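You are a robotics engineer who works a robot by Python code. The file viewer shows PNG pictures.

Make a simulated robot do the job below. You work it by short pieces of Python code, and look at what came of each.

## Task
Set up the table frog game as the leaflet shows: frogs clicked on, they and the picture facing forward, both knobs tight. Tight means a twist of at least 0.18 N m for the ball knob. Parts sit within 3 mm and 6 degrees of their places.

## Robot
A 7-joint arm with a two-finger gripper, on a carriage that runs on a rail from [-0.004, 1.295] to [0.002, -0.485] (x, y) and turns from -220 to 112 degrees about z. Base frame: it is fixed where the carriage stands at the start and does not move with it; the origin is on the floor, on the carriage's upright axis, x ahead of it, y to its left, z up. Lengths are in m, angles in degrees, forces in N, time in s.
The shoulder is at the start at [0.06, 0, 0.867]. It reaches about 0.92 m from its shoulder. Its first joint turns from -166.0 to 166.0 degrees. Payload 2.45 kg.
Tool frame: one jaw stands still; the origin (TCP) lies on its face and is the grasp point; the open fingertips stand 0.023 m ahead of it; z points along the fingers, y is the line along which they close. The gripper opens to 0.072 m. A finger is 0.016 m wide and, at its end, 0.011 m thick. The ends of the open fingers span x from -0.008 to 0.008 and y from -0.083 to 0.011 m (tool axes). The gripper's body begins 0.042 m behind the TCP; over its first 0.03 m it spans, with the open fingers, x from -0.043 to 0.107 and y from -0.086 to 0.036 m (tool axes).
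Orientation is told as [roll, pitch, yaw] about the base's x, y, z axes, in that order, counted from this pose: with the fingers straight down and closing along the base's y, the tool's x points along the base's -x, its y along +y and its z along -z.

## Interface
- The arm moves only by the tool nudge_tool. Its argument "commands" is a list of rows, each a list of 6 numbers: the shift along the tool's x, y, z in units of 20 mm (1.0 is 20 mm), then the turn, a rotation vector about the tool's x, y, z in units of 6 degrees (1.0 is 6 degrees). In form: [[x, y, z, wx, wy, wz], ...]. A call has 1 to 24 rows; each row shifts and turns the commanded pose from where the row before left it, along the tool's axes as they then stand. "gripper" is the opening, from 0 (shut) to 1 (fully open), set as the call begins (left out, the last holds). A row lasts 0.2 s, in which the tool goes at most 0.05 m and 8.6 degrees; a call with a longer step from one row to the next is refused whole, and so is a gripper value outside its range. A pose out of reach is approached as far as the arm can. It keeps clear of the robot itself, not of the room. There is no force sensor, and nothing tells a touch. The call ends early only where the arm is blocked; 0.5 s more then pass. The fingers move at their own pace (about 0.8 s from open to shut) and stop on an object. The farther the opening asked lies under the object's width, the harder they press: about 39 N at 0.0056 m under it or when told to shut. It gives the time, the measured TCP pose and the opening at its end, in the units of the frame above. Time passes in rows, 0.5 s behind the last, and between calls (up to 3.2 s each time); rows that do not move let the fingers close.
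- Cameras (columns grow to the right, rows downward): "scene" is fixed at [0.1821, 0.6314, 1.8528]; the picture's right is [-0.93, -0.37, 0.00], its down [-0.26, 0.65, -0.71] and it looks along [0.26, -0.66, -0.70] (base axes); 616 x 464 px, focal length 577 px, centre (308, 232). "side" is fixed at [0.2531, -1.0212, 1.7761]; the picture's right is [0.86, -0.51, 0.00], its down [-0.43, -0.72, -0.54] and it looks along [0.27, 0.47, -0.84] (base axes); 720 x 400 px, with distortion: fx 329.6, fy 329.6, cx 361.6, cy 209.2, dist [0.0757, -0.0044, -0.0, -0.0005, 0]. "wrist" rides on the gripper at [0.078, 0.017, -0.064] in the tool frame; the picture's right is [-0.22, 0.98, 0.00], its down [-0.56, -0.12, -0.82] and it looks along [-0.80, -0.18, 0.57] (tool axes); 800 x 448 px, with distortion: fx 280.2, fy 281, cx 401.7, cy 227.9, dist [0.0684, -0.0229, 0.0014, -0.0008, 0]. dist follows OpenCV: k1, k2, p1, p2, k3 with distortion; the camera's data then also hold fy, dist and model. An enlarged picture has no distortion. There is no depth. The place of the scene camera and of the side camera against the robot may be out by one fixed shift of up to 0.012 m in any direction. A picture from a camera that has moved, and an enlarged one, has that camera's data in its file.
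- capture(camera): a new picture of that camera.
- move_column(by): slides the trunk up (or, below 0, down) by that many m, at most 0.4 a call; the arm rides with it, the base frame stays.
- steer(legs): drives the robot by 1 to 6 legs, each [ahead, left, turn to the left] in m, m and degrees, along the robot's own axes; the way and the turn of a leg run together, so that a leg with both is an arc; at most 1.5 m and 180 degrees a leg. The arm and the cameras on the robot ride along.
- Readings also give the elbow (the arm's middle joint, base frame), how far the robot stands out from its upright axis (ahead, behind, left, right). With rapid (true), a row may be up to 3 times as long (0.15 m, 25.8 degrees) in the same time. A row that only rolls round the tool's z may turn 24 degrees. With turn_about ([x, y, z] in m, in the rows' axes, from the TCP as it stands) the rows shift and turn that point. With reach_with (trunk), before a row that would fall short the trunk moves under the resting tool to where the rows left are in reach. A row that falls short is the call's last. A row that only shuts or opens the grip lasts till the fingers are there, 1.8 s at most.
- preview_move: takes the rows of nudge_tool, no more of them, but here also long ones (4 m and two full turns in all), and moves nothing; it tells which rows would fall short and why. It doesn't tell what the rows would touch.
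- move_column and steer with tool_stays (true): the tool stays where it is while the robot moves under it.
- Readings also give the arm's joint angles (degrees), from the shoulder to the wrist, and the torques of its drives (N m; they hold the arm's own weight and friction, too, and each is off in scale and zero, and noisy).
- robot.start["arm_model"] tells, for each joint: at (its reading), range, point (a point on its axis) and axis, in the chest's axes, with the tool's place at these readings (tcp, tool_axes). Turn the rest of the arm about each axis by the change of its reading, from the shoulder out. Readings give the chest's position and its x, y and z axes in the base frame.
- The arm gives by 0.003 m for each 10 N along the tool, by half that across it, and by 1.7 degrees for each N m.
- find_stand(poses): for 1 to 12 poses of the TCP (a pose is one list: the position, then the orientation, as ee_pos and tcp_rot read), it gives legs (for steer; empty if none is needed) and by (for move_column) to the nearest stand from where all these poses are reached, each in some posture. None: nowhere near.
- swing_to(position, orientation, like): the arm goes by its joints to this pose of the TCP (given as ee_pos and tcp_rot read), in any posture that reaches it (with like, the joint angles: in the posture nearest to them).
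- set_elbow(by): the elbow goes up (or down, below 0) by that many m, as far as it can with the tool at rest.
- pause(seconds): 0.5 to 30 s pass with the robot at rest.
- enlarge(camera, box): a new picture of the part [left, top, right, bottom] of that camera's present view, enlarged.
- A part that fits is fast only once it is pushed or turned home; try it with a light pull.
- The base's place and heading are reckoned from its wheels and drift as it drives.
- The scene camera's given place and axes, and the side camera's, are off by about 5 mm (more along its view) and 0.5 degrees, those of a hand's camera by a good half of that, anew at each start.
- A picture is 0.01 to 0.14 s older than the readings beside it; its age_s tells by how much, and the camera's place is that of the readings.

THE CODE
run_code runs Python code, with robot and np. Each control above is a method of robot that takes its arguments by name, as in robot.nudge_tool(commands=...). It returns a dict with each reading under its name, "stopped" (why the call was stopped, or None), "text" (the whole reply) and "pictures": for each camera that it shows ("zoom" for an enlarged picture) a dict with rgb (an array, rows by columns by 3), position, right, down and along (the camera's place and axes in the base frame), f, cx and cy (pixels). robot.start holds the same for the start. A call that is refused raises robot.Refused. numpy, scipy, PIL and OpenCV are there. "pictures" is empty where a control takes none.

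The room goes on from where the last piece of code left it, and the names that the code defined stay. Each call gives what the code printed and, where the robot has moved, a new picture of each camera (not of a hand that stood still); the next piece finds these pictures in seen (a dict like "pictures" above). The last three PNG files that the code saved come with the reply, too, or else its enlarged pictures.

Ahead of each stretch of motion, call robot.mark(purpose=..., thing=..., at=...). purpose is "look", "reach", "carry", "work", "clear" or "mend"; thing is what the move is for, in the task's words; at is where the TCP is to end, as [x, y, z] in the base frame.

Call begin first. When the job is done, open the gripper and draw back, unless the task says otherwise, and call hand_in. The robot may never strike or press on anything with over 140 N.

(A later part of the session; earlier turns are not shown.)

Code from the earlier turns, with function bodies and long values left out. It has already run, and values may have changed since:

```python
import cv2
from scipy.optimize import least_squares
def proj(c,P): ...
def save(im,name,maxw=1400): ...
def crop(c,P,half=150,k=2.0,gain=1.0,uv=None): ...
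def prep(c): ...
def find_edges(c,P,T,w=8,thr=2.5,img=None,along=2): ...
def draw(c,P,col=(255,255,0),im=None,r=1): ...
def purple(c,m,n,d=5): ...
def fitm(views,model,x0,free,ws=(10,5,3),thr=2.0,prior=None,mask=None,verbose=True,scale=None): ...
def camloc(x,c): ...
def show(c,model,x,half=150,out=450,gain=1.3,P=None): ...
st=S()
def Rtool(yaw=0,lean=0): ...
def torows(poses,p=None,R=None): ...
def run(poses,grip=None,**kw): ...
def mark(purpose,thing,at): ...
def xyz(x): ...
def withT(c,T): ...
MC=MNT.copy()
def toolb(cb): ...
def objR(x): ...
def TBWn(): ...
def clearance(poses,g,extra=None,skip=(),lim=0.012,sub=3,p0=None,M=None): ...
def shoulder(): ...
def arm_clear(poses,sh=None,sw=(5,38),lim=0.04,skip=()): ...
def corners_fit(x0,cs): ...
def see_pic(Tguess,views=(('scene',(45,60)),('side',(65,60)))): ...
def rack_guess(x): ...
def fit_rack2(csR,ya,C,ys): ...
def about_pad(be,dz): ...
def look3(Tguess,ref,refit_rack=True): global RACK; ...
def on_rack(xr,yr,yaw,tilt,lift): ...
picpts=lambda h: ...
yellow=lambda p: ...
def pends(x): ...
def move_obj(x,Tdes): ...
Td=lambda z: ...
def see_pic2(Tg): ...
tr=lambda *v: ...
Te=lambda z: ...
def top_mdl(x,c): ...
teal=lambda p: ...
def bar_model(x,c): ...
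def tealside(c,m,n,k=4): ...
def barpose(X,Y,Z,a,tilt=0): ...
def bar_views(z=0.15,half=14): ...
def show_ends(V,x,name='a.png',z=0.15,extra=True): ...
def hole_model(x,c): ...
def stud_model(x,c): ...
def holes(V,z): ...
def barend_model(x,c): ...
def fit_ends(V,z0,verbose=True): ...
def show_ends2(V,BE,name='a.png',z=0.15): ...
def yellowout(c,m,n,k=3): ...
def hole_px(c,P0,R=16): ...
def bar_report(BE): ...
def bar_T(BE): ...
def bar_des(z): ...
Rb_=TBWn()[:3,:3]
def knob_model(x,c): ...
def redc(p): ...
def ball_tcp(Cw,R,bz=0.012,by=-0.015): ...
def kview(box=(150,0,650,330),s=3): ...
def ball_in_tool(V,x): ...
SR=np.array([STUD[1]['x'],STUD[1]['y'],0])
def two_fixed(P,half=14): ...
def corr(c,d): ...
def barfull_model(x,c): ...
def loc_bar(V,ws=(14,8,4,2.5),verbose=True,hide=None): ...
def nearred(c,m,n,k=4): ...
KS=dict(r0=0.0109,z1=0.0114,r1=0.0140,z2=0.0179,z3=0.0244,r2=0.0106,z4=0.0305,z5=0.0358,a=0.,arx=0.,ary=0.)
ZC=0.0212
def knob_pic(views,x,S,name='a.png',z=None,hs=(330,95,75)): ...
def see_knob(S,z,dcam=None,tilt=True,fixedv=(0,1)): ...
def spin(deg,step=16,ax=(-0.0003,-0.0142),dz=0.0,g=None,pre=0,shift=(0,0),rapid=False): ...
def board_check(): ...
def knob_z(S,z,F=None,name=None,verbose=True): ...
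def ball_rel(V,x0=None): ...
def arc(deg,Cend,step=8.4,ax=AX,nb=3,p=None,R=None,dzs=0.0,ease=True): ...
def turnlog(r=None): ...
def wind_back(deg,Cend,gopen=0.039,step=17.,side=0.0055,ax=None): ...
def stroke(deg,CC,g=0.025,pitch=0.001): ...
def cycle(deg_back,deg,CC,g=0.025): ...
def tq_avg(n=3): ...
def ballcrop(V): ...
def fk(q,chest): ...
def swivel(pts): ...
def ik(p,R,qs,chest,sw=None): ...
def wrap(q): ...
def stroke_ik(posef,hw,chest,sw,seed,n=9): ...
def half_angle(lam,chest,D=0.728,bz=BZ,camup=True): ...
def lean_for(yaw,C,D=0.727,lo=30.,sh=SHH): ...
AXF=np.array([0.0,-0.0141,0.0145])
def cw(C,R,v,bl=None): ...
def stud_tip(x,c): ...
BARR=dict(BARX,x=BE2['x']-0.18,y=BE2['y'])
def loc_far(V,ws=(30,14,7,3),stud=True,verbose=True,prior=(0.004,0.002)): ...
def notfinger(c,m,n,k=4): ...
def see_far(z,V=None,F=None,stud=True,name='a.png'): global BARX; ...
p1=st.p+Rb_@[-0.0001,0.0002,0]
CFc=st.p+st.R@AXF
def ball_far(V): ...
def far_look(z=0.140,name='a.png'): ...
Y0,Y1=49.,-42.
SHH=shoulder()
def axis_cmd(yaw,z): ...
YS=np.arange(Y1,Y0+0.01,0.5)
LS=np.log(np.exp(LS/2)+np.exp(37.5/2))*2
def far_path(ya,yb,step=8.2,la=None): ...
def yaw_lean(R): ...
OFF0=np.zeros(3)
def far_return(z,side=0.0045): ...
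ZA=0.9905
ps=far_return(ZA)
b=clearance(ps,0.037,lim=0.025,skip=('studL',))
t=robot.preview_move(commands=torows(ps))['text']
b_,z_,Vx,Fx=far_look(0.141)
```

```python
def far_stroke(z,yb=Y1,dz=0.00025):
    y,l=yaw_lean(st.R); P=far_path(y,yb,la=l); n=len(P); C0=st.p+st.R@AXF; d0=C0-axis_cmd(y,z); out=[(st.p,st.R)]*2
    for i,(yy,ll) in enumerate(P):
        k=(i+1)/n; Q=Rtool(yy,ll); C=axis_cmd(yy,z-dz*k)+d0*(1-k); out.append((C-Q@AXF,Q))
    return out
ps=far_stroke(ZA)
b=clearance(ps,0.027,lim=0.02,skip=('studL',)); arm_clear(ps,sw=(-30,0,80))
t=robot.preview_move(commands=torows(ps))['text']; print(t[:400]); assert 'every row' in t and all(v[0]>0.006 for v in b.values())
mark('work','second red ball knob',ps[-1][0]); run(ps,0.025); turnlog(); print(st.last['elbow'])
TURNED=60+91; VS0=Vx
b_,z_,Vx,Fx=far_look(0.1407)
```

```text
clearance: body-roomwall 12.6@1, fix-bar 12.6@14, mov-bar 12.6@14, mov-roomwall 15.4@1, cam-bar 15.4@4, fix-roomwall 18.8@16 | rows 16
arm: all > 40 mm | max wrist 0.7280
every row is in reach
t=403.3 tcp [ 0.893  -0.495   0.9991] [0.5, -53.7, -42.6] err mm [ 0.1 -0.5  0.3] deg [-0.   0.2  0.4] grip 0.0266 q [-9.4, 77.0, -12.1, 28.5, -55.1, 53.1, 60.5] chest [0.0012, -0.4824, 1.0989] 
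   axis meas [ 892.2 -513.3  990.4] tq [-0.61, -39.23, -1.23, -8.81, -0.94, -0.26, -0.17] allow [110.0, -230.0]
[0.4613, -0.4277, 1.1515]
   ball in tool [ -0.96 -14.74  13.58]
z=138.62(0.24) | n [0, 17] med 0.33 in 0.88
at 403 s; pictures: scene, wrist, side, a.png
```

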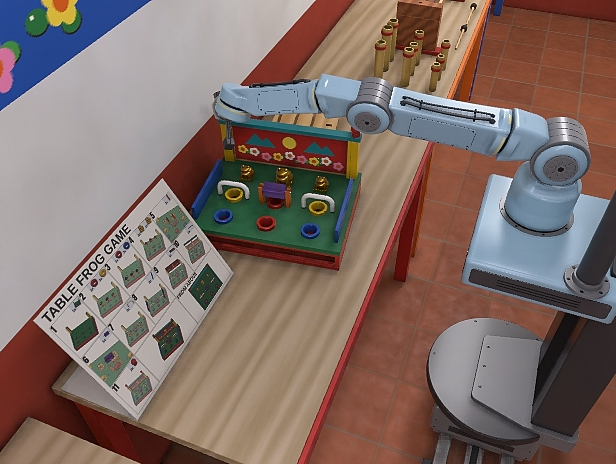

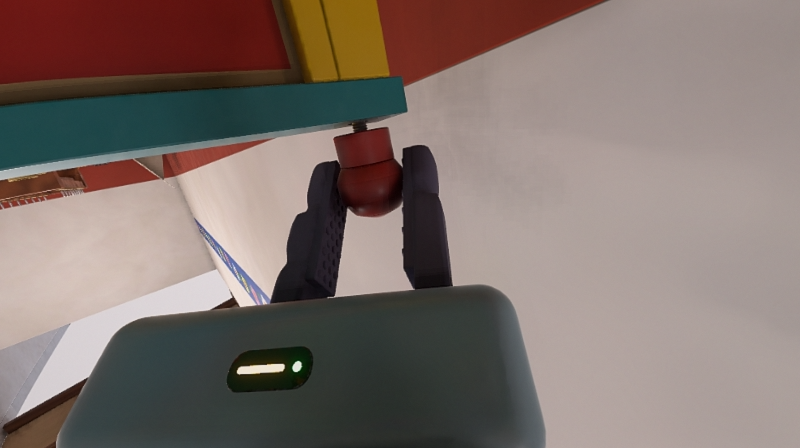

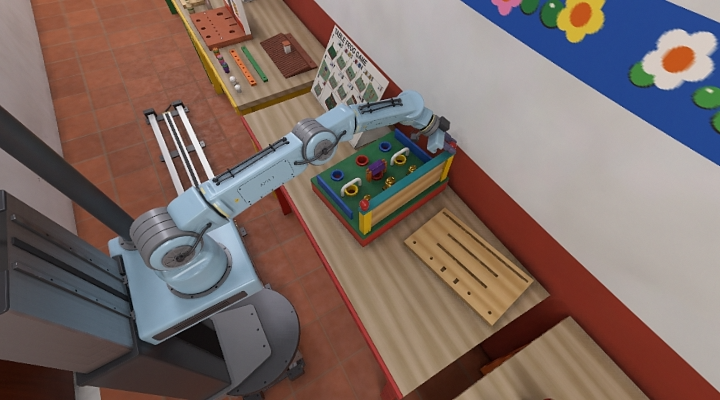

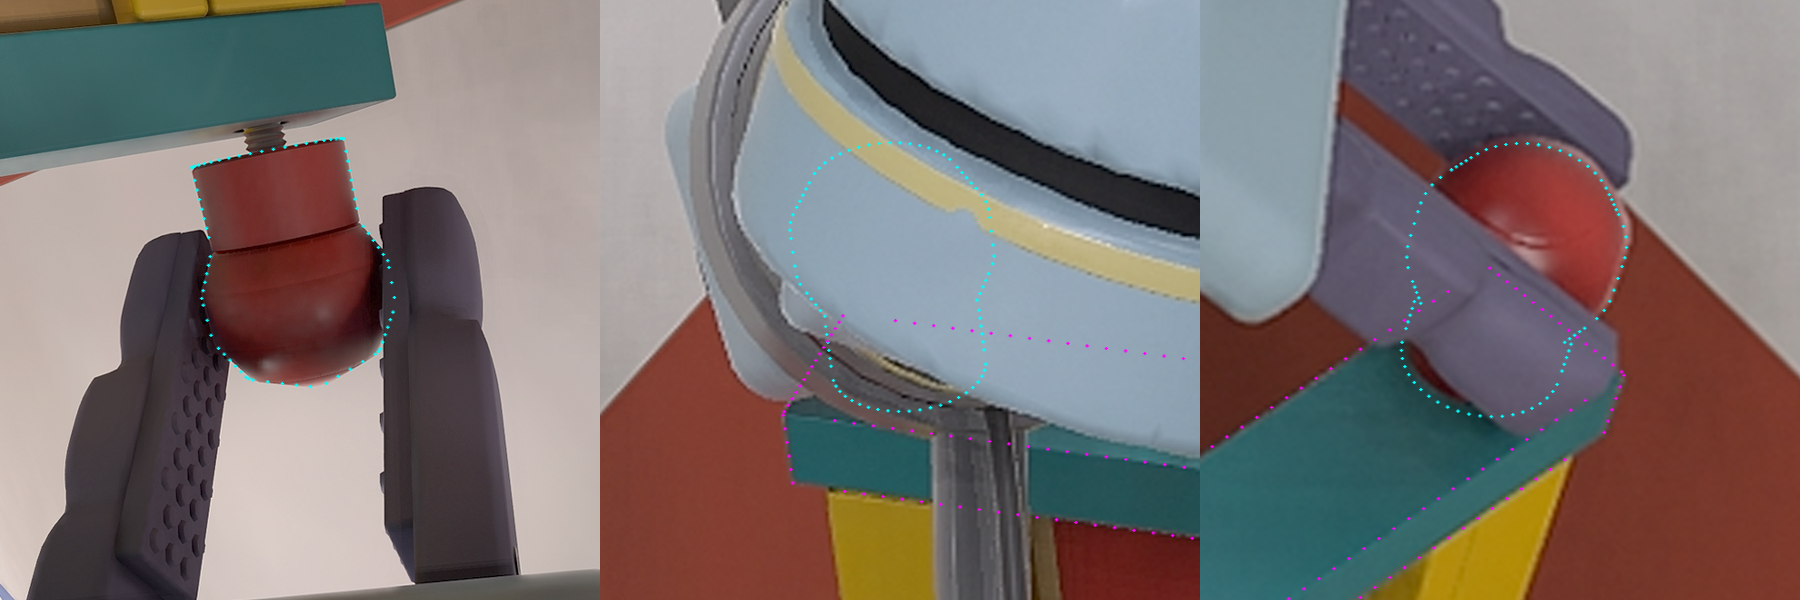

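```python
def gap(V,z=0.140,ret=False):
    prep(V); v=np.zeros(7); v[6]=z
    b,_,_=ball_far(V) if False else (None,None,None)
    Cb=(toolb(V)@np.r_[-0.001,-0.015,0.0138,1])[:3]; v[:3]=SR+[0,0,z+ZC]-Cb
    kx=lambda zz:dict(KS,x=SR[0],y=SR[1],z=zz)
    for w in (14,8,4,2.5):
        cc=corr(V,v[:6]); o=barfull_model(BARR,cc); ok,m,n=find_edges(cc,o[0],o[1],w,2.0); ok&=o[2]&~purple(cc,m,n)&tealside(cc,m,n)&(o[0][:,0]>0.12)&~nearred(cc,m,n,3)
        Pb,mb,nb=o[0][ok],m[ok],n[ok]
        o=knob_model(kx(v[6]),cc); ok,m,n=find_edges(cc,o[0],o[1],w,2.0); ok&=o[2]&notfinger(cc,m,n)
        Pk,mk,nk=o[0][ok]-[0,0,v[6]],m[ok],n[ok]; fs=max(0.3,w/6)
        def f(u):
            c=corr(V,u[:6]); return np.r_[((proj(c,Pb)-mb)*nb).sum(1),((proj(c,Pk+[0,0,u[6]])-mk)*nk).sum(1)]
        def g(u):
            r=f(u); r=fs*np.sign(r)*np.sqrt(np.log1p((r/fs)**2)); return np.r_[r,u[:3]/0.01,u[3:6]/0.002]
        r=least_squares(g,v,x_scale=1e-3); v=r.x
    print('   gap %.2f mm'%((v[6]-BARR['z'])*1000),'n',len(Pb),len(Pk),'med %.2f'%np.median(np.abs(f(v))))
    return (v[6],corr(V,v[:6])) if ret else v[6]
gap(VS0); zk=gap(Vx)
def far_cycle(g=0.025,yb=Y1):
    global ZA,TURNED,zk,Vx,Vs
    ZA-=0.00025
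    ps=far_return(ZA); mark('work','second red ball knob',ps[-1][0]); run(ps,0.037); el=st.last['elbow']
    Vs=kview((100,0,700,330)); b,_,_=ball_far(Vs); zs=gap(Vs,zk)
    assert abs(b[0]+0.001)<0.003 and abs(b[1]+0.0153)<0.0016 and abs(b[2]-0.014)<0.003 and el[2]>1.085,('off',el)
    ps=far_stroke(ZA,yb); mark('work','second red ball knob',ps[-1][0]); run(ps,g); turnlog(); TURNED+=Y0-yb
    Vx=kview((100,0,700,330)); zk=gap(Vx,zs-0.00025); print('   turned',TURNED,'elbow',el,st.last['elbow'])
for _ in range(3): far_cycle()
save(np.hstack([cv2.resize(crop(withT(V,MC),[0,-0.015,0.025],260,1.5,1.5)['rgb'],(700,700)) for V in (Vs,Vx)]),'a.png')
```

```text
gap 4.07 mm n 12 49 med 0.53
   gap 3.49 mm n 27 45 med 0.16
t=407.2 tcp [ 0.8733 -0.51    0.9981] [0.4, -57.4, 48.6] err mm [-1.9  0.7 -0. ] deg [-0.1 -0.3  0.2] grip 0.0367 q [22.7, 84.5, 63.4, 28.8, -26.3, 57.8, -85.1] chest [0.0009, -0.4822, 1.0989] 
   ball in tool [ -2.18 -15.2   12.96]
   gap 3.83 mm n 11 48 med 0.42
t=411.0 tcp [ 0.8932 -0.4954  0.9988] [0.5, -54.0, -42.2] err mm [ 0.3 -0.9  0.3] deg [-0.3 -0.1  0.1] grip 0.0268 q [-9.4, 76.8, -11.7, 28.8, -55.9, 52.9, 60.8] chest [0.0027, -0.4844, 1.0973] 
   axis meas [ 892.6 -513.7  990.2] tq [-1.54, -40.16, -0.91, -9.64, -1.01, -0.64, -0.16] allow [110.0, -230.0]
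   gap 3.27 mm n 27 43 med 0.20
   turned 242.0 elbow [0.448, -0.6088, 1.1221] [0.4609, -0.4236, 1.1546]
t=414.9 tcp [ 0.8736 -0.5093  0.9977] [0.1, -57.3, 48.8] err mm [-1.6  1.4 -0.2] deg [ 0.1 -0.2  0.1] grip 0.0365 q [22.6, 84.4, 63.5, 28.7, -26.7, 58.0, -85.1] chest [0.0024, -0.484, 1.0973] 
   ball in tool [ -1.89 -15.32  13.21]
   gap 3.57 mm n 14 51 med 0.39
t=418.7 tcp [ 0.8924 -0.4965  0.999 ] [0.1, -53.8, -42.3] err mm [-0.5 -2.   0.7] deg [0.1 0.1 0.2] grip 0.0270 q [-9.3, 77.4, -11.5, 27.5, -55.9, 54.1, 59.9] chest [0.0028, -0.4843, 1.0976] 
   axis meas [ 891.6 -514.8  990.4] tq [-1.98, -40.21, -1.23, -9.28, -0.94, -0.52, -0.15] allow [110.0, -230.0]
   gap 3.01 mm n 28 44 med 0.18
   turned 333.0 elbow [0.4485, -0.6089, 1.1197] [0.461, -0.428, 1.1496]
t=422.5 tcp [ 0.8749 -0.5101  0.998 ] [0.7, -57.4, 48.6] err mm [-0.3  0.6  0.4] deg [-0.4 -0.3  0.2] grip 0.0366 q [22.3, 84.7, 63.5, 27.8, -26.7, 58.7, -85.5] chest [0.0022, -0.4839, 1.0976] 
   ball in tool [ -1.65 -15.07  12.63]
   gap 3.30 mm n 12 47 med 0.42
t=426.4 tcp [ 0.8932 -0.4957  0.9978] [0.2, -54.0, -42.3] err mm [ 0.3 -1.2 -0.2] deg [ 0.  -0.1  0.2] grip 0.0269 q [-9.4, 77.2, -11.7, 28.4, -56.2, 53.1, 61.0] chest [0.0023, -0.4824, 1.1005] 
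   axis meas [ 892.5 -514.   989.2] tq [-1.74, -40.37, -0.98, -8.96, -0.77, -0.48, -0.1] allow [110.0, -230.0]
   gap 2.77 mm n 29 41 med 0.13
   turned 424.0 elbow [0.4485, -0.605, 1.1203] [0.4638, -0.428, 1.1516]
at 426 s; pictures: scene, wrist, side, a.png
```

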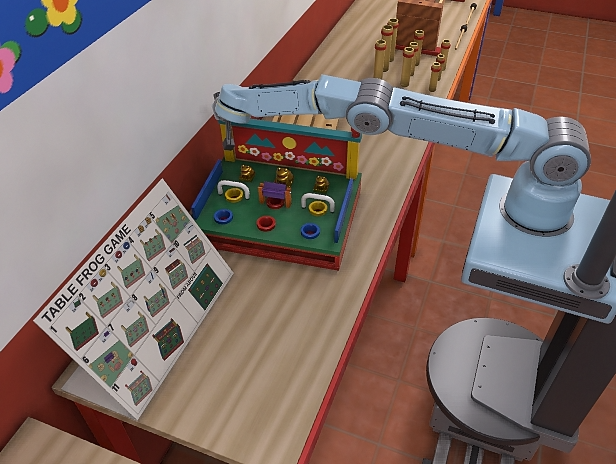

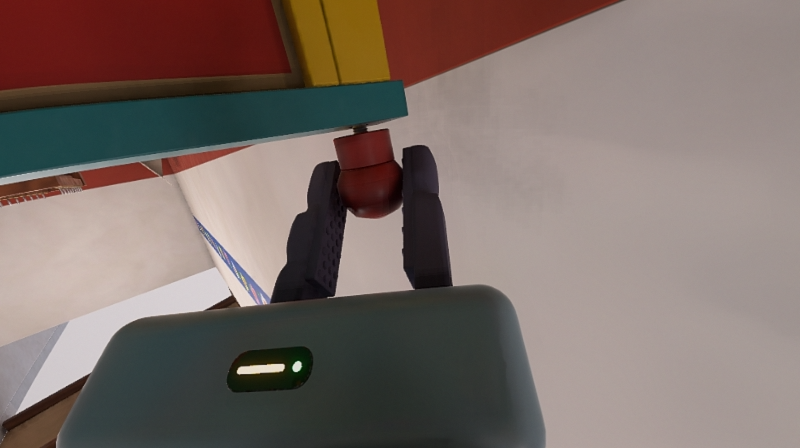

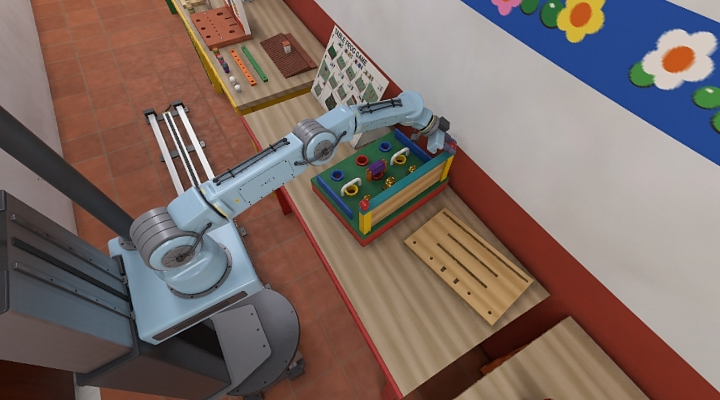

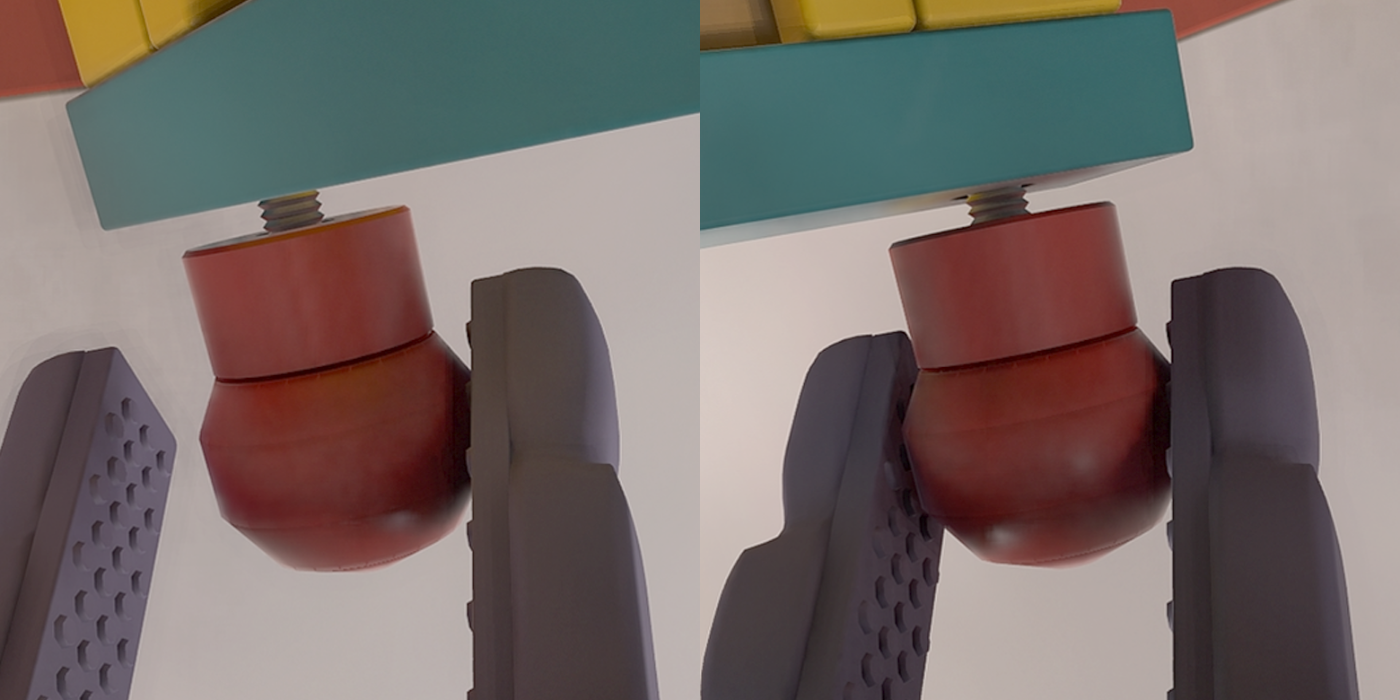

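```python
ENDTQ=[]
for _ in range(5):
    far_cycle(); ENDTQ.append(st.last['joint torques'])
save(np.hstack([cv2.resize(crop(withT(V,MC),[0,-0.015,0.025],260,1.5,1.5)['rgb'],(700,700)) for V in (Vs,Vx)]),'a.png')
```

```text
t=430.5 tcp [ 0.8743 -0.5081  0.9968] [0.3, -57.6, 48.9] err mm [-0.9  2.6 -0.6] deg [-0.2 -0.5  0.1] grip 0.0368 q [22.5, 84.9, 63.9, 28.2, -26.9, 58.3, -85.6] chest [0.002, -0.4819, 1.1005] 
   ball in tool [ -2.16 -15.04  12.47]
   gap 3.11 mm n 23 44 med 0.53
t=434.5 tcp [ 0.8922 -0.495   0.9972] [0.3, -53.8, -42.4] err mm [-0.7 -0.5 -0.6] deg [0.  0.1 0.2] grip 0.0268 q [-9.1, 77.6, -10.9, 27.7, -56.6, 53.7, 60.5] chest [0.0028, -0.4828, 1.1011] 
   axis meas [ 891.4 -513.3  988.6] tq [-1.33, -39.9, -0.53, -9.21, -0.88, -0.56, -0.14] allow [110.0, -230.0]
   gap 2.51 mm n 28 43 med 0.13
   turned 515.0 elbow [0.4497, -0.6092, 1.118] [0.4627, -0.426, 1.152]
t=438.3 tcp [ 0.8738 -0.5088  0.9959] [0.4, -57.4, 48.6] err mm [-1.4  1.9 -1.2] deg [-0.1 -0.3  0.2] grip 0.0367 q [22.9, 85.3, 66.5, 28.8, -30.1, 57.9, -84.2] chest [0.0027, -0.4825, 1.1008] 
   ball in tool [ -1.96 -15.15  12.67]
   gap 2.86 mm n 12 44 med 0.55
t=442.3 tcp [ 0.8942 -0.4955  0.9977] [0.4, -54.1, -42.5] err mm [ 1.3 -1.   0.2] deg [ 0.  -0.2  0.3] grip 0.0271 q [-9.6, 77.5, -12.8, 28.2, -55.1, 52.9, 61.1] chest [0.0029, -0.4829, 1.1008] 
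   axis meas [ 893.5 -513.8  989.1] tq [-2.31, -38.91, -1.29, -9.16, -0.78, -0.52, -0.01] allow [110.0, -230.0]
   gap 2.26 mm n 28 40 med 0.13
   turned 606.0 elbow [0.4487, -0.6091, 1.1193] [0.4639, -0.422, 1.1501]
t=446.1 tcp [ 0.8747 -0.5099  0.9955] [0.5, -57.4, 48.6] err mm [-0.5  0.8 -1.4] deg [-0.2 -0.3  0.2] grip 0.0368 q [22.5, 85.1, 65.3, 28.0, -28.8, 58.7, -85.0] chest [0.0025, -0.4827, 1.0994] 
   ball in tool [ -2.29 -15.07  12.58]
   gap 4.19 mm n 2 46 med 0.45
t=450.1 tcp [ 0.8931 -0.495   0.9965] [0.5, -54.2, -42.4] err mm [ 0.2 -0.5 -0.8] deg [-0.2 -0.3  0.2] grip 0.0269 q [-9.2, 77.1, -10.6, 28.7, -57.7, 53.0, 61.6] chest [0.0029, -0.4831, 1.0995] 
   axis meas [ 892.4 -513.3  987.9] tq [-1.34, -38.46, -0.63, -7.96, -0.57, -0.3, -0.1] allow [110.0, -230.0]
   gap 3.48 mm n 4 40 med 0.37
   turned 697.0 elbow [0.45, -0.6058, 1.1152] [0.4625, -0.4236, 1.1505]
t=453.9 tcp [ 0.8745 -0.5085  0.9948] [0.7, -57.4, 48.6] err mm [-0.7  2.2 -1.8] deg [-0.4 -0.3  0.2] grip 0.0367 q [22.2, 85.1, 64.4, 27.5, -27.7, 58.9, -85.5] chest [0.0026, -0.4827, 1.0995] 
   ball in tool [ -1.68 -15.04  12.04]
   gap 3.19 mm n 1 47 med 0.39
t=457.8 tcp [ 0.8933 -0.4964  0.9951] [0.2, -53.9, -42.5] err mm [ 0.4 -1.9 -1.9] deg [0.2 0.  0.3] grip 0.0269 q [-9.1, 77.6, -10.5, 27.6, -57.5, 54.0, 60.8] chest [0.0024, -0.4827, 1.1] 
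   axis meas [ 892.5 -514.7  986.5] tq [-1.7, -38.84, -1.07, -8.52, -0.73, -0.21, 0.0] allow [110.0, -230.0]
   gap 3.49 mm n 4 42 med 0.26
   turned 788.0 elbow [0.4506, -0.6038, 1.1161] [0.4627, -0.4274, 1.1531]
t=461.6 tcp [ 0.8752 -0.5106  0.9951] [0.2, -57.4, 48.8] err mm [ 0.   0.1 -1.3] deg [-0.  -0.3  0.1] grip 0.0368 q [22.9, 85.6, 67.1, 28.7, -30.8, 57.8, -84.2] chest [0.0026, -0.483, 1.1002] 
   ball in tool [ -2.47 -15.1   12.24]
   gap 2.18 mm n 31 45 med 0.44
t=465.4 tcp [ 0.8924 -0.4963  0.9955] [0.6, -53.7, -42.6] err mm [-0.5 -1.8 -1.3] deg [-0.1  0.2  0.4] grip 0.0270 q [-9.3, 77.8, -11.6, 27.6, -55.9, 53.5, 60.7] chest [0.003, -0.4833, 1.1002] 
   axis meas [ 891.6 -514.6  986.8] tq [-0.67, -39.93, -1.87, -9.24, -1.5, -0.68, -0.13] allow [110.0, -230.0]
   gap 2.97 mm n 4 43 med 0.22
   turned 879.0 elbow [0.4472, -0.6083, 1.1176] [0.4613, -0.4272, 1.1489]
at 465 s; pictures: scene, wrist, side, a.png
```

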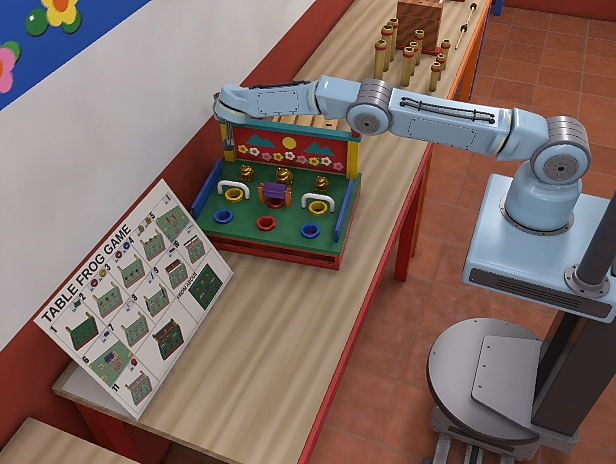

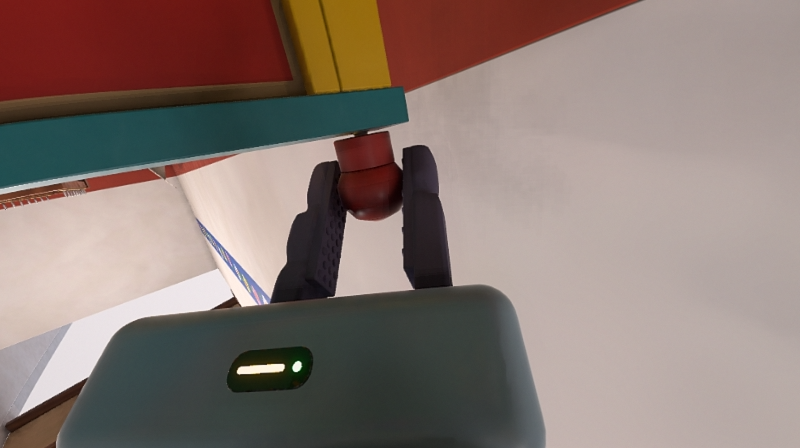

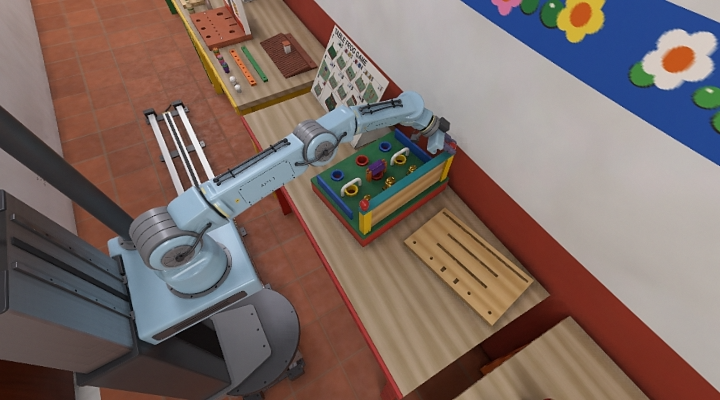

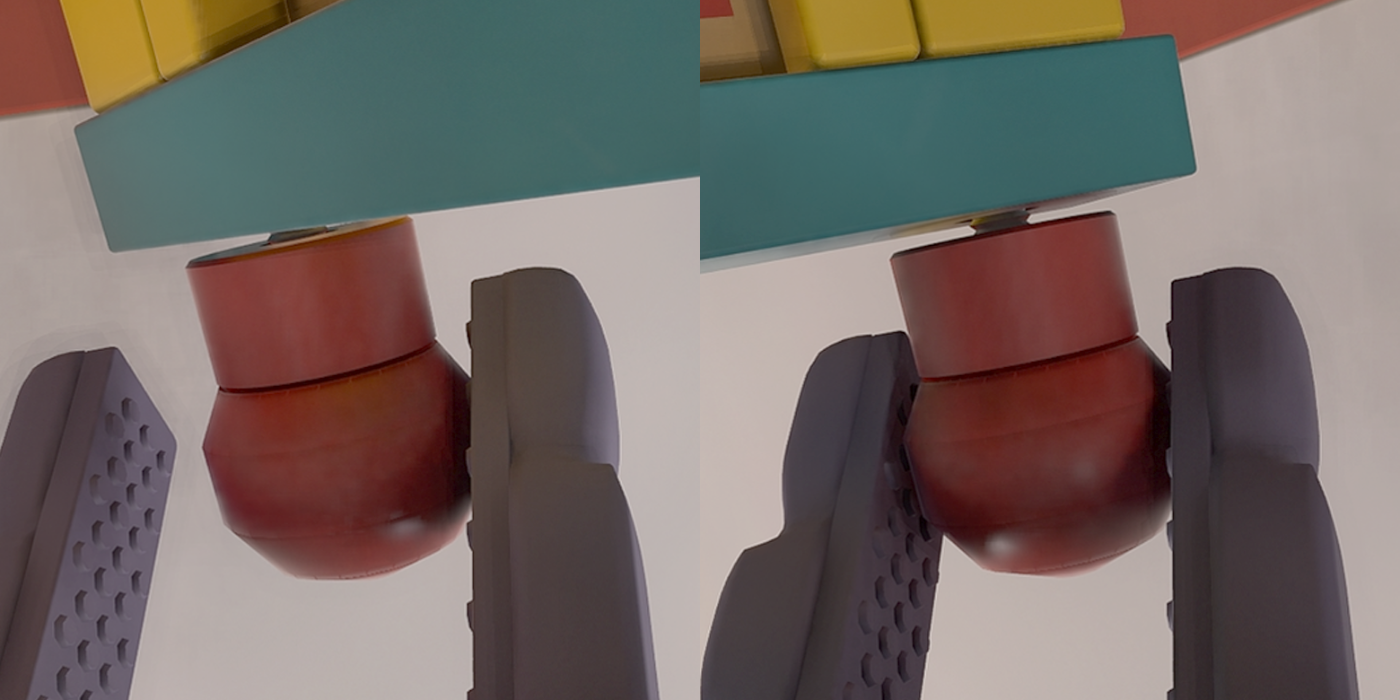

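```python
def gap(V,z=0.140,ret=False):
    prep(V); v=np.zeros(7); v[6]=z
    import io,contextlib
    with contextlib.redirect_stdout(io.StringIO()): b,_,_=ball_far(V)
    Cb=(toolb(V)@np.r_[b,1])[:3]; v[:3]=SR+[0,0,z+ZC]-Cb
    kx=lambda zz:dict(KS,x=SR[0],y=SR[1],z=zz)
    for w in (20,12,7,4,2.5):
        cc=corr(V,v[:6]); o=barfull_model(BARR,cc); ok,m,n=find_edges(cc,o[0],o[1],w,2.0); ok&=o[2]&~purple(cc,m,n)&tealside(cc,m,n)&(o[0][:,0]>0.12)&~nearred(cc,m,n,3)
        Pb,mb,nb=o[0][ok],m[ok],n[ok]
        o=knob_model(kx(v[6]),cc); ok,m,n=find_edges(cc,o[0],o[1],min(w,8),2.0); ok&=o[2]&notfinger(cc,m,n)&(o[0][:,2]>v[6]+0.001)
        Pk,mk,nk=o[0][ok]-[0,0,v[6]],m[ok],n[ok]; fs=max(0.3,w/6)
        def f(u):
            c=corr(V,u[:6]); return np.r_[((proj(c,Pb)-mb)*nb).sum(1),((proj(c,Pk+[0,0,u[6]])-mk)*nk).sum(1)]
        def g(u):
            r=f(u); r=fs*np.sign(r)*np.sqrt(np.log1p((r/fs)**2)); return np.r_[r,u[:3]/0.01,u[3:6]/0.002]
        r=least_squares(g,v,x_scale=1e-3); v=r.x
    print('   gap %.2f mm'%((v[6]-BARR['z'])*1000),'n',len(Pb),len(Pk),'med %.2f'%np.median(np.abs(f(v))))
    return (v[6],corr(V,v[:6])) if ret else v[6]
gap(VS0,0.141); gap(Vs,0.139); zk,Vg=gap(Vx,0.1385,True)
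cc=crop(Vg,SR+[0,0,0.15],280,1.6,1.5); o=knob_model(dict(KS,x=SR[0],y=SR[1],z=zk),cc); cc['rgb']=draw(cc,o[0][o[2]],(0,255,255)); o=barfull_model(BARR,cc); save(draw(cc,o[0][o[2]],(255,0,255)),'a.png')
```

```text
gap 4.00 mm n 14 32 med 0.42
   gap 2.16 mm n 32 32 med 0.34
   gap 1.50 mm n 29 26 med 0.11
at 465 s; pictures: a.png
```

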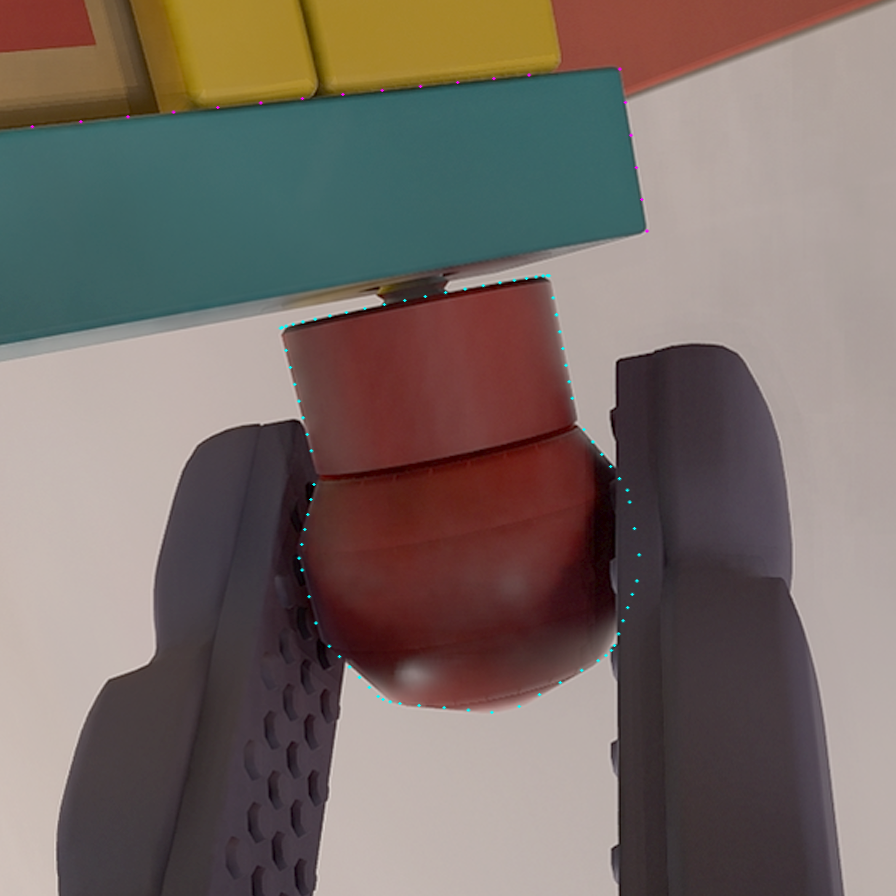

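```python
ZA+=0.0016
for _ in range(5):
    far_cycle(); ENDTQ.append(st.last['joint torques'])
print(np.mean(ENDTQ,0).round(2),np.std(ENDTQ,0).round(2))
save(np.hstack([cv2.resize(crop(withT(V,MC),[0,-0.015,0.025],260,1.5,1.5)['rgb'],(700,700)) for V in (Vs,Vx)]),'a.png')
```

```text
t=469.5 tcp [ 0.8754 -0.5096  0.9965] [0.2, -57.5, 49.0] err mm [ 0.2  1.1 -1.2] deg [-0.2 -0.4 -0. ] grip 0.0371 q [22.6, 85.6, 66.7, 27.9, -30.4, 58.7, -84.9] chest [0.0028, -0.483, 1.1004] 
   ball in tool [ -0.76 -14.96  12.79]
   gap 1.78 mm n 20 35 med 0.26
t=473.5 tcp [ 0.8931 -0.4964  0.9962] [0.3, -54.1, -42.4] err mm [ 0.2 -1.9 -1.9] deg [ 0.  -0.2  0.2] grip 0.0268 q [-8.8, 77.6, -9.0, 28.1, -59.6, 53.6, 61.8] chest [0.0018, -0.4821, 1.1022] 
   axis meas [ 892.4 -514.7  987.7] tq [-1.92, -37.47, -0.61, -8.03, -0.59, -0.23, -0.16] allow [110.0, -230.0]
   gap 1.27 mm n 29 24 med 0.25
   turned 970.0 elbow [0.4475, -0.6066, 1.1154] [0.4604, -0.4267, 1.153]
t=477.6 tcp [ 0.8738 -0.5086  0.995 ] [0.3, -57.3, 48.9] err mm [-1.4  2.1 -2.5] deg [-0.2 -0.2  0.1] grip 0.0367 q [22.6, 85.5, 66.7, 28.0, -30.5, 58.7, -84.7] chest [0.002, -0.483, 1.0988] 
   ball in tool [ -1.62 -14.97  12.59]
   gap 1.62 mm n 25 36 med 0.32
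t=481.4 tcp [ 0.8934 -0.4961  0.9958] [0.1, -53.9, -42.3] err mm [ 0.5 -1.6 -2.1] deg [0.1 0.  0.2] grip 0.0268 q [-8.8, 78.0, -9.6, 26.7, -58.2, 54.8, 60.1] chest [0.0029, -0.4828, 1.0982] 
   axis meas [ 892.6 -514.4  987.2] tq [-1.67, -40.41, -0.76, -9.44, -1.12, -0.79, -0.19] allow [110.0, -230.0]
   gap 1.04 mm n 28 25 med 0.13
   turned 1061.0 elbow [0.4514, -0.6066, 1.1179] [0.4644, -0.4296, 1.1447]
t=485.3 tcp [ 0.874  -0.509   0.9961] [0.2, -57.6, 48.8] err mm [-1.2  1.7 -1.1] deg [-0.  -0.5  0.1] grip 0.0367 q [22.9, 85.3, 66.4, 28.7, -29.8, 57.9, -84.4] chest [0.0026, -0.4833, 1.0986] 
   ball in tool [ -3.38 -15.96  13.94]
   gap 1.39 mm n 26 32 med 0.38
t=489.2 tcp [ 0.8937 -0.4976  0.9942] [0.0, -53.9, -42.3] err mm [ 0.8 -3.1 -3.4] deg [0.2 0.  0.2] grip 0.0269 q [-8.5, 77.7, -7.7, 27.4, -60.7, 54.5, 61.1] chest [0.0021, -0.4829, 1.0999] 
   axis meas [ 892.9 -515.9  985.7] tq [-0.94, -38.6, -0.12, -8.37, -0.73, -0.38, -0.21] allow [110.0, -230.0]
   gap 0.84 mm n 29 25 med 0.15
   turned 1152.0 elbow [0.4495, -0.6043, 1.1168] [0.4637, -0.4273, 1.1493]
t=493.0 tcp [ 0.874  -0.5097  0.9943] [0.6, -57.2, 48.8] err mm [-1.2  1.  -2.7] deg [-0.4 -0.1  0.1] grip 0.0369 q [22.3, 85.7, 66.0, 27.1, -29.8, 59.3, -85.4] chest [0.0013, -0.4824, 1.0989] 
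   ball in tool [ -3.68 -15.79  13.61]
   gap 1.11 mm n 21 36 med 0.34
t=496.9 tcp [ 0.8929 -0.4971  0.9955] [0.5, -53.7, -42.7] err mm [ 0.  -2.6 -1.9] deg [0.1 0.2 0.4] grip 0.0266 q [-8.4, 77.7, -7.4, 27.5, -60.8, 54.5, 61.3] chest [0.0017, -0.4831, 1.0994] 
   axis meas [ 892.1 -515.4  986.8] tq [-2.06, -40.57, -0.99, -9.46, -1.22, -0.54, -0.09] allow [110.0, -230.0]
   gap 0.53 mm n 29 25 med 0.21
   turned 1243.0 elbow [0.4535, -0.6057, 1.1158] [0.4636, -0.431, 1.1493]
t=500.7 tcp [ 0.8741 -0.5101  0.9948] [0.5, -57.4, 49.0] err mm [-1.1  0.6 -1.9] deg [-0.5 -0.3 -0. ] grip 0.0371 q [22.4, 85.7, 66.2, 27.3, -29.8, 59.2, -85.4] chest [0.0015, -0.4825, 1.1004] 
   ball in tool [ -3.77 -15.81  13.7 ]
   gap 0.98 mm n 14 34 med 0.36
t=504.6 tcp [ 0.8938 -0.4963  0.9957] [0.6, -53.9, -42.6] err mm [ 0.9 -1.8 -1.4] deg [-0.1 -0.   0.4] grip 0.0266 q [-8.5, 77.3, -8.1, 28.1, -60.1, 53.9, 61.5] chest [0.0015, -0.4838, 1.0972] 
   axis meas [ 893.1 -514.6  987.1] tq [-2.28, -38.14, -0.96, -8.96, -1.01, -0.27, -0.21] allow [110.0, -230.0]
   gap 0.27 mm n 28 27 med 0.20
   turned 1334.0 elbow [0.4502, -0.6032, 1.1174] [0.4618, -0.43, 1.1491]
[ -1.62 -39.12  -0.88  -8.84  -0.91  -0.45  -0.12] [0.52 0.98 0.45 0.54 0.28 0.19 0.07]
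at 505 s; pictures: scene, wrist, side, a.png
```

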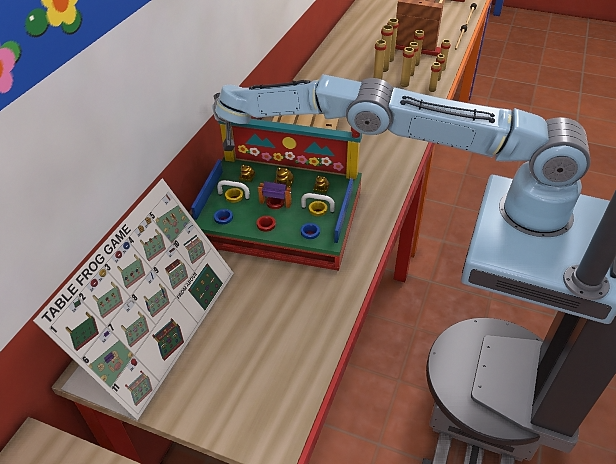

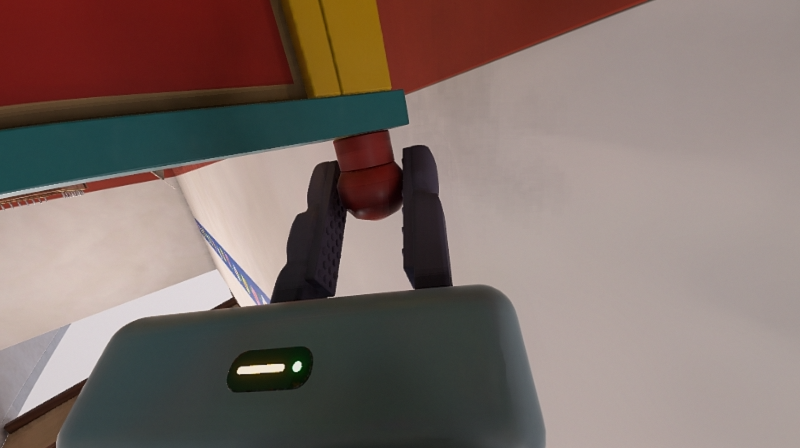

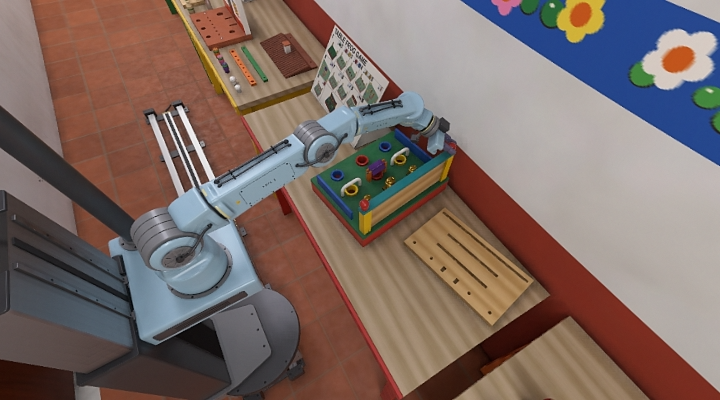

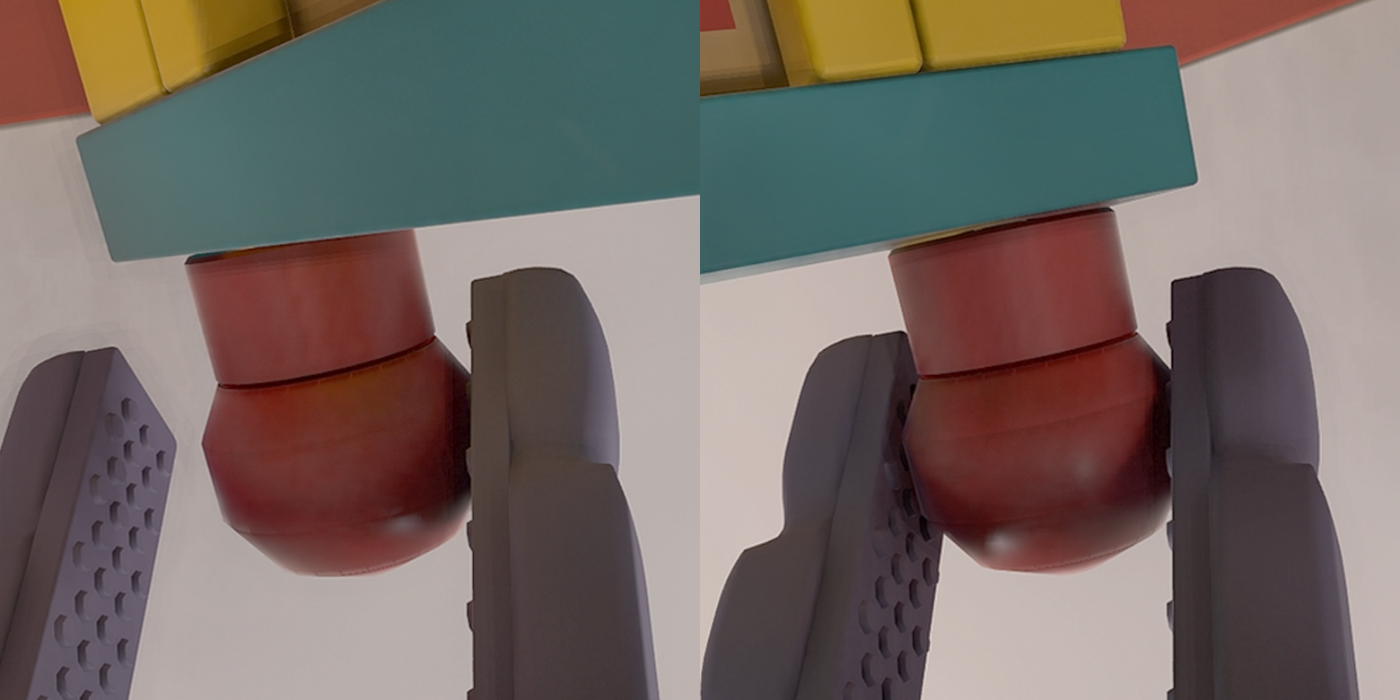

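```python
ZA+=0.001
far_cycle(); tq_avg(3)
def gapcrop(V): return cv2.resize(crop(withT(V,MC),[0.011,-0.015,0.028],140,3,1.6)['rgb'],(800,800))
save(np.hstack([gapcrop(Vs),gapcrop(Vx)]),'a.png',1600)
```

```text
t=508.4 tcp [ 0.8741 -0.5092  0.9953] [-0.1, -57.4, 49.4] err mm [-1.1  1.5 -2.2] deg [-0.2 -0.3 -0.2] grip 0.0367 q [22.6, 85.2, 65.6, 28.1, -29.1, 58.6, -85.2] chest [0.0012, -0.4833, 1.0972] 
   ball in tool [ -3.46 -16.08  14.5 ]
   gap 0.79 mm n 13 32 med 0.31
t=512.2 tcp [ 0.8935 -0.496   0.9959] [0.3, -53.6, -42.8] err mm [ 0.6 -1.5 -2. ] deg [0.3 0.3 0.5] grip 0.0268 q [-8.3, 77.9, -7.1, 26.1, -60.7, 55.7, 59.9] chest [0.0029, -0.483, 1.0962] 
   axis meas [ 892.6 -514.3  987.3] tq [-1.12, -41.53, -1.27, -10.63, -1.75, -1.0, -0.16] allow [110.0, -230.0]
   gap 0.07 mm n 29 28 med 0.13
   turned 1425.0 elbow [0.4511, -0.6067, 1.1159] [0.4619, -0.4291, 1.1441]
   J7 [-0.16 -0.1  -0.13] mean [ -1.58 -40.05  -1.16 -10.02  -1.32  -0.78  -0.13]
at 513 s; pictures: scene, wrist, side, a.png
```

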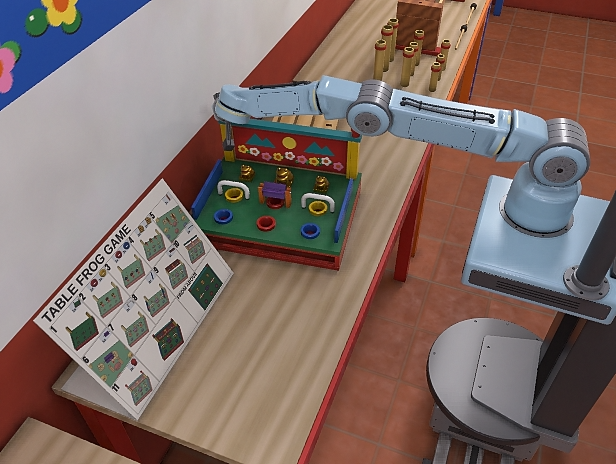

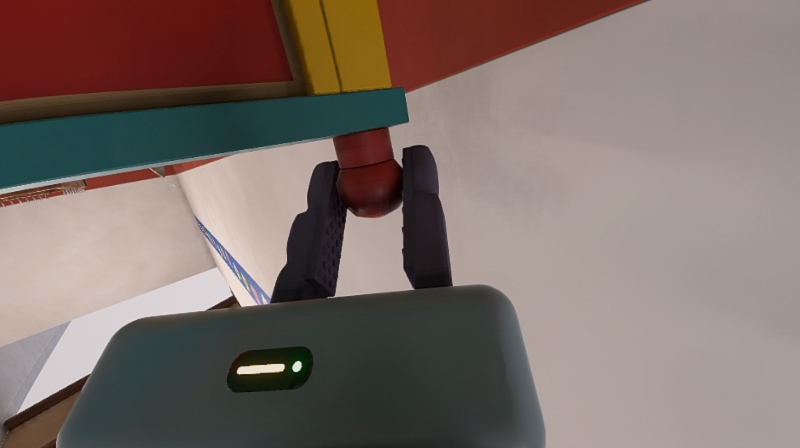

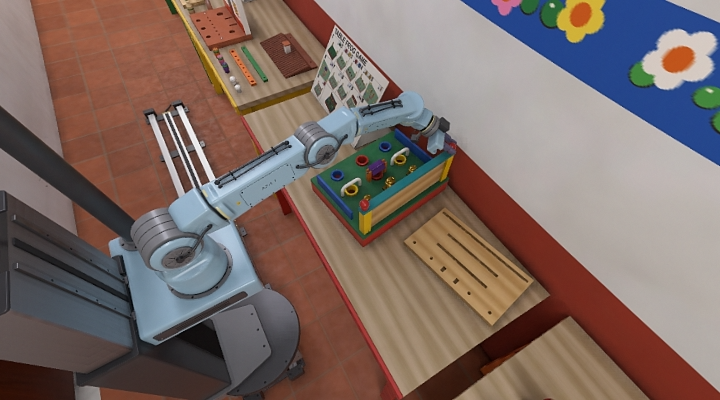

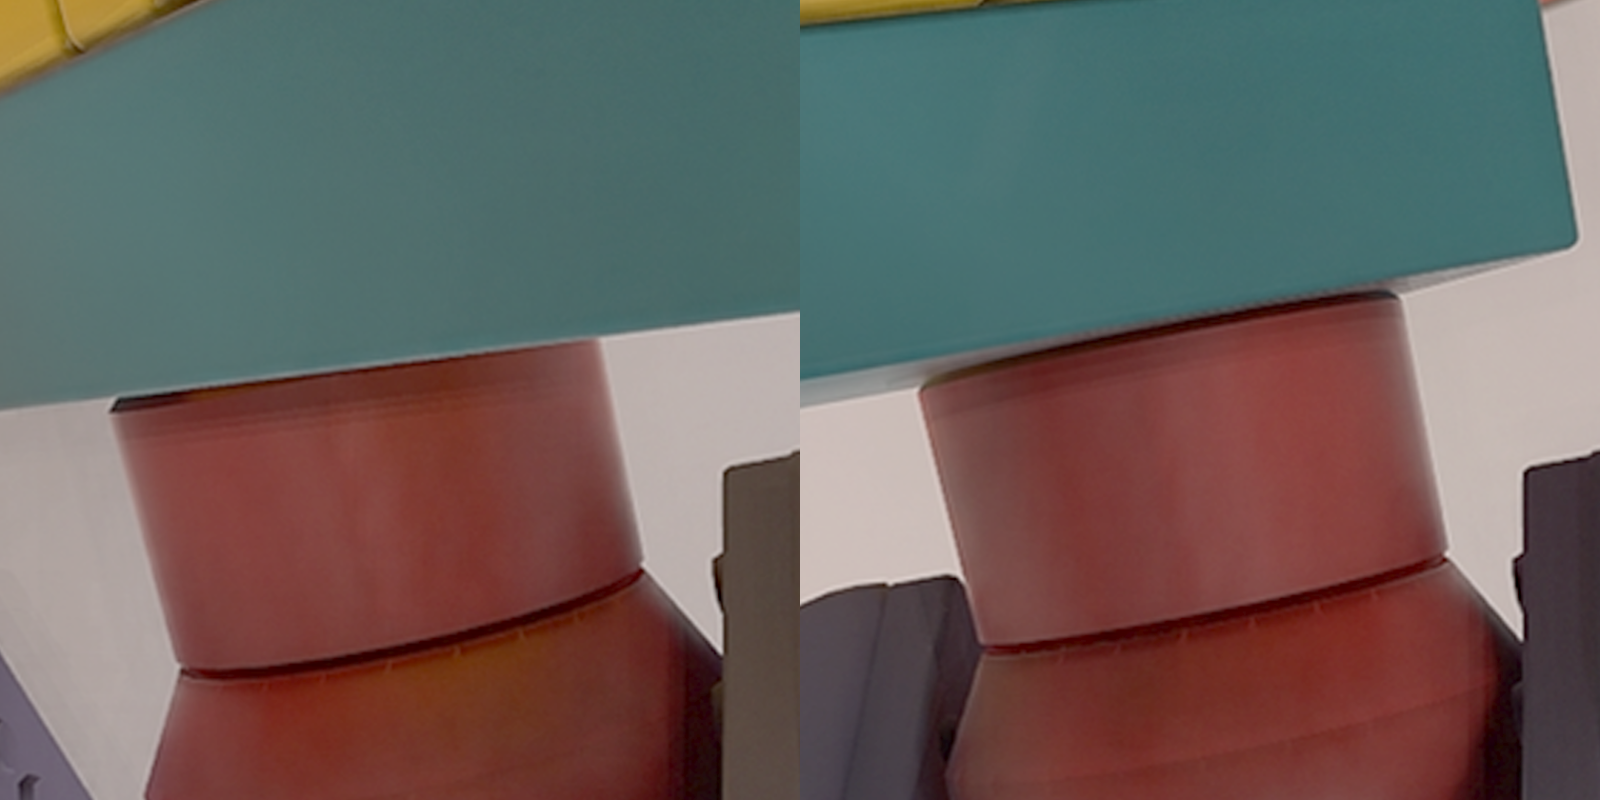

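```python
def far_return2(z,ye,le,side=0.0045):
    y,l=yaw_lean(st.R); ys=np.linspace(y,ye,200); ls=np.interp(ys,YS,LS); ls=np.maximum(ls,le*np.clip((ys-y)/20,0,1)); ls=ls+(l-ls[0])*np.clip(1-np.abs(ys-y)/20,0,1)
    s=np.r_[0,np.cumsum(np.hypot(np.diff(ys),np.diff(ls)))]; n=int(np.ceil(s[-1]/8.2+0.9)); w=np.ones(n); w[0]=w[-1]=0.55; f=np.cumsum(w)/w.sum()*s[-1]
    P=list(zip(np.interp(f,s,ys),np.interp(f,s,ls))); C0=st.p+st.R@AXF; d0=C0-axis_cmd(y,z); out=[(st.p,st.R)]*2
    for i,(yy,ll) in enumerate(P):
        sd_=min(1,(i+1)/2.0,(n-1-i)/2.0); Q=Rtool(yy,ll); C=axis_cmd(yy,z)+d0*max(0,1-(i+1)/3); out.append((C-Q@(AXF-[0,side*sd_,0]),Q))
    return out
ps=far_return2(ZA,35,40.3)
b=clearance(ps,0.037,lim=0.02,skip=('studL',)); arm_clear(ps,sw=(-30,0,80))
t=robot.preview_move(commands=torows(ps))['text']; print(t[:200]); assert 'every row' in t and all(v[0]>0.008 for v in b.values())
mark('work','second red ball knob',ps[-1][0]); run(ps,0.037); turnlog(); B0=tq_avg(2)
Va=kview((100,0,700,330)); ba,xa_,Vta=ball_far(Va)
def strip(V):
    b,x,Vt=ball_far(V); cl=camloc(x,Vt); pc=np.degrees(np.arctan2(cl[1],cl[0]))
    ph=np.radians(pc+np.linspace(-50,50,1000)); zz=np.linspace(0.0105,0.0325,330)
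    rr=np.interp(zz,[0,KS['z1'],KS['z2'],KS['z3'],KS['z4'],KS['z5']],[KS['r0'],KS['r0'],KS['r1'],KS['r1'],KS['r2'],0])
    P=np.stack([rr[:,None]*np.cos(ph),rr[:,None]*np.sin(ph),zz[:,None]+0*ph],-1).reshape(-1,3)@objR(x).T+xyz(x)
    uv=proj(Vt,P).reshape(330,1000,2).astype(np.float32); im=cv2.remap(V['rgb'],uv[...,0],uv[...,1],cv2.INTER_CUBIC).astype(np.float32).sum(2)
    hp=im-cv2.GaussianBlur(im,(0,0),sigmaX=14,sigmaY=0.5); hp=cv2.GaussianBlur(hp,(0,0),sigmaX=1.5,sigmaY=3)
    return np.repeat(np.clip(128+hp*16,0,255).astype(np.uint8)[...,None],3,2)
save(np.vstack([strip(Vs),strip(Vx),strip(Va)]),'a.png')
```

```text
clearance: fix-bar 11.8@4, mov-bar 12.5@4, mov-roomwall 12.8@14, cam-bar 17.1@11, fix-roomwall 17.7@4, body-roomwall 19.1@14 | rows 14
arm: all > 40 mm | max wrist 0.7290
every row is in reach
t=516.8 tcp [ 0.8777 -0.5045  0.999 ] [0.5, -40.8, 34.8] err mm [-0.1  0.4 -1.7] deg [-0.4 -0.5  0.1] grip 0.0369 q [17.3, 78.7, 51.6, 29.3, -40.2, 57.2, -56.1] chest [0.0027, -0.4826, 1.0961] 
   axis meas [ 893.5 -510.5  987.9] tq [2.69, -38.79, 3.29, -6.43, -0.29, -1.18, -0.05] allow [240.0, -120.0]
   J7 [-0.05 -0.15] mean [  2.76 -38.48   3.22  -6.61  -0.29  -1.06  -0.1 ]
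   ball in tool [ -0.77 -15.    13.43]
   ball in tool [ -3.46 -16.08  14.5 ]
   ball in tool [ -0.48 -14.72  12.83]
   ball in tool [ -0.77 -15.    13.43]
at 517 s; pictures: scene, wrist, side, a.png
```

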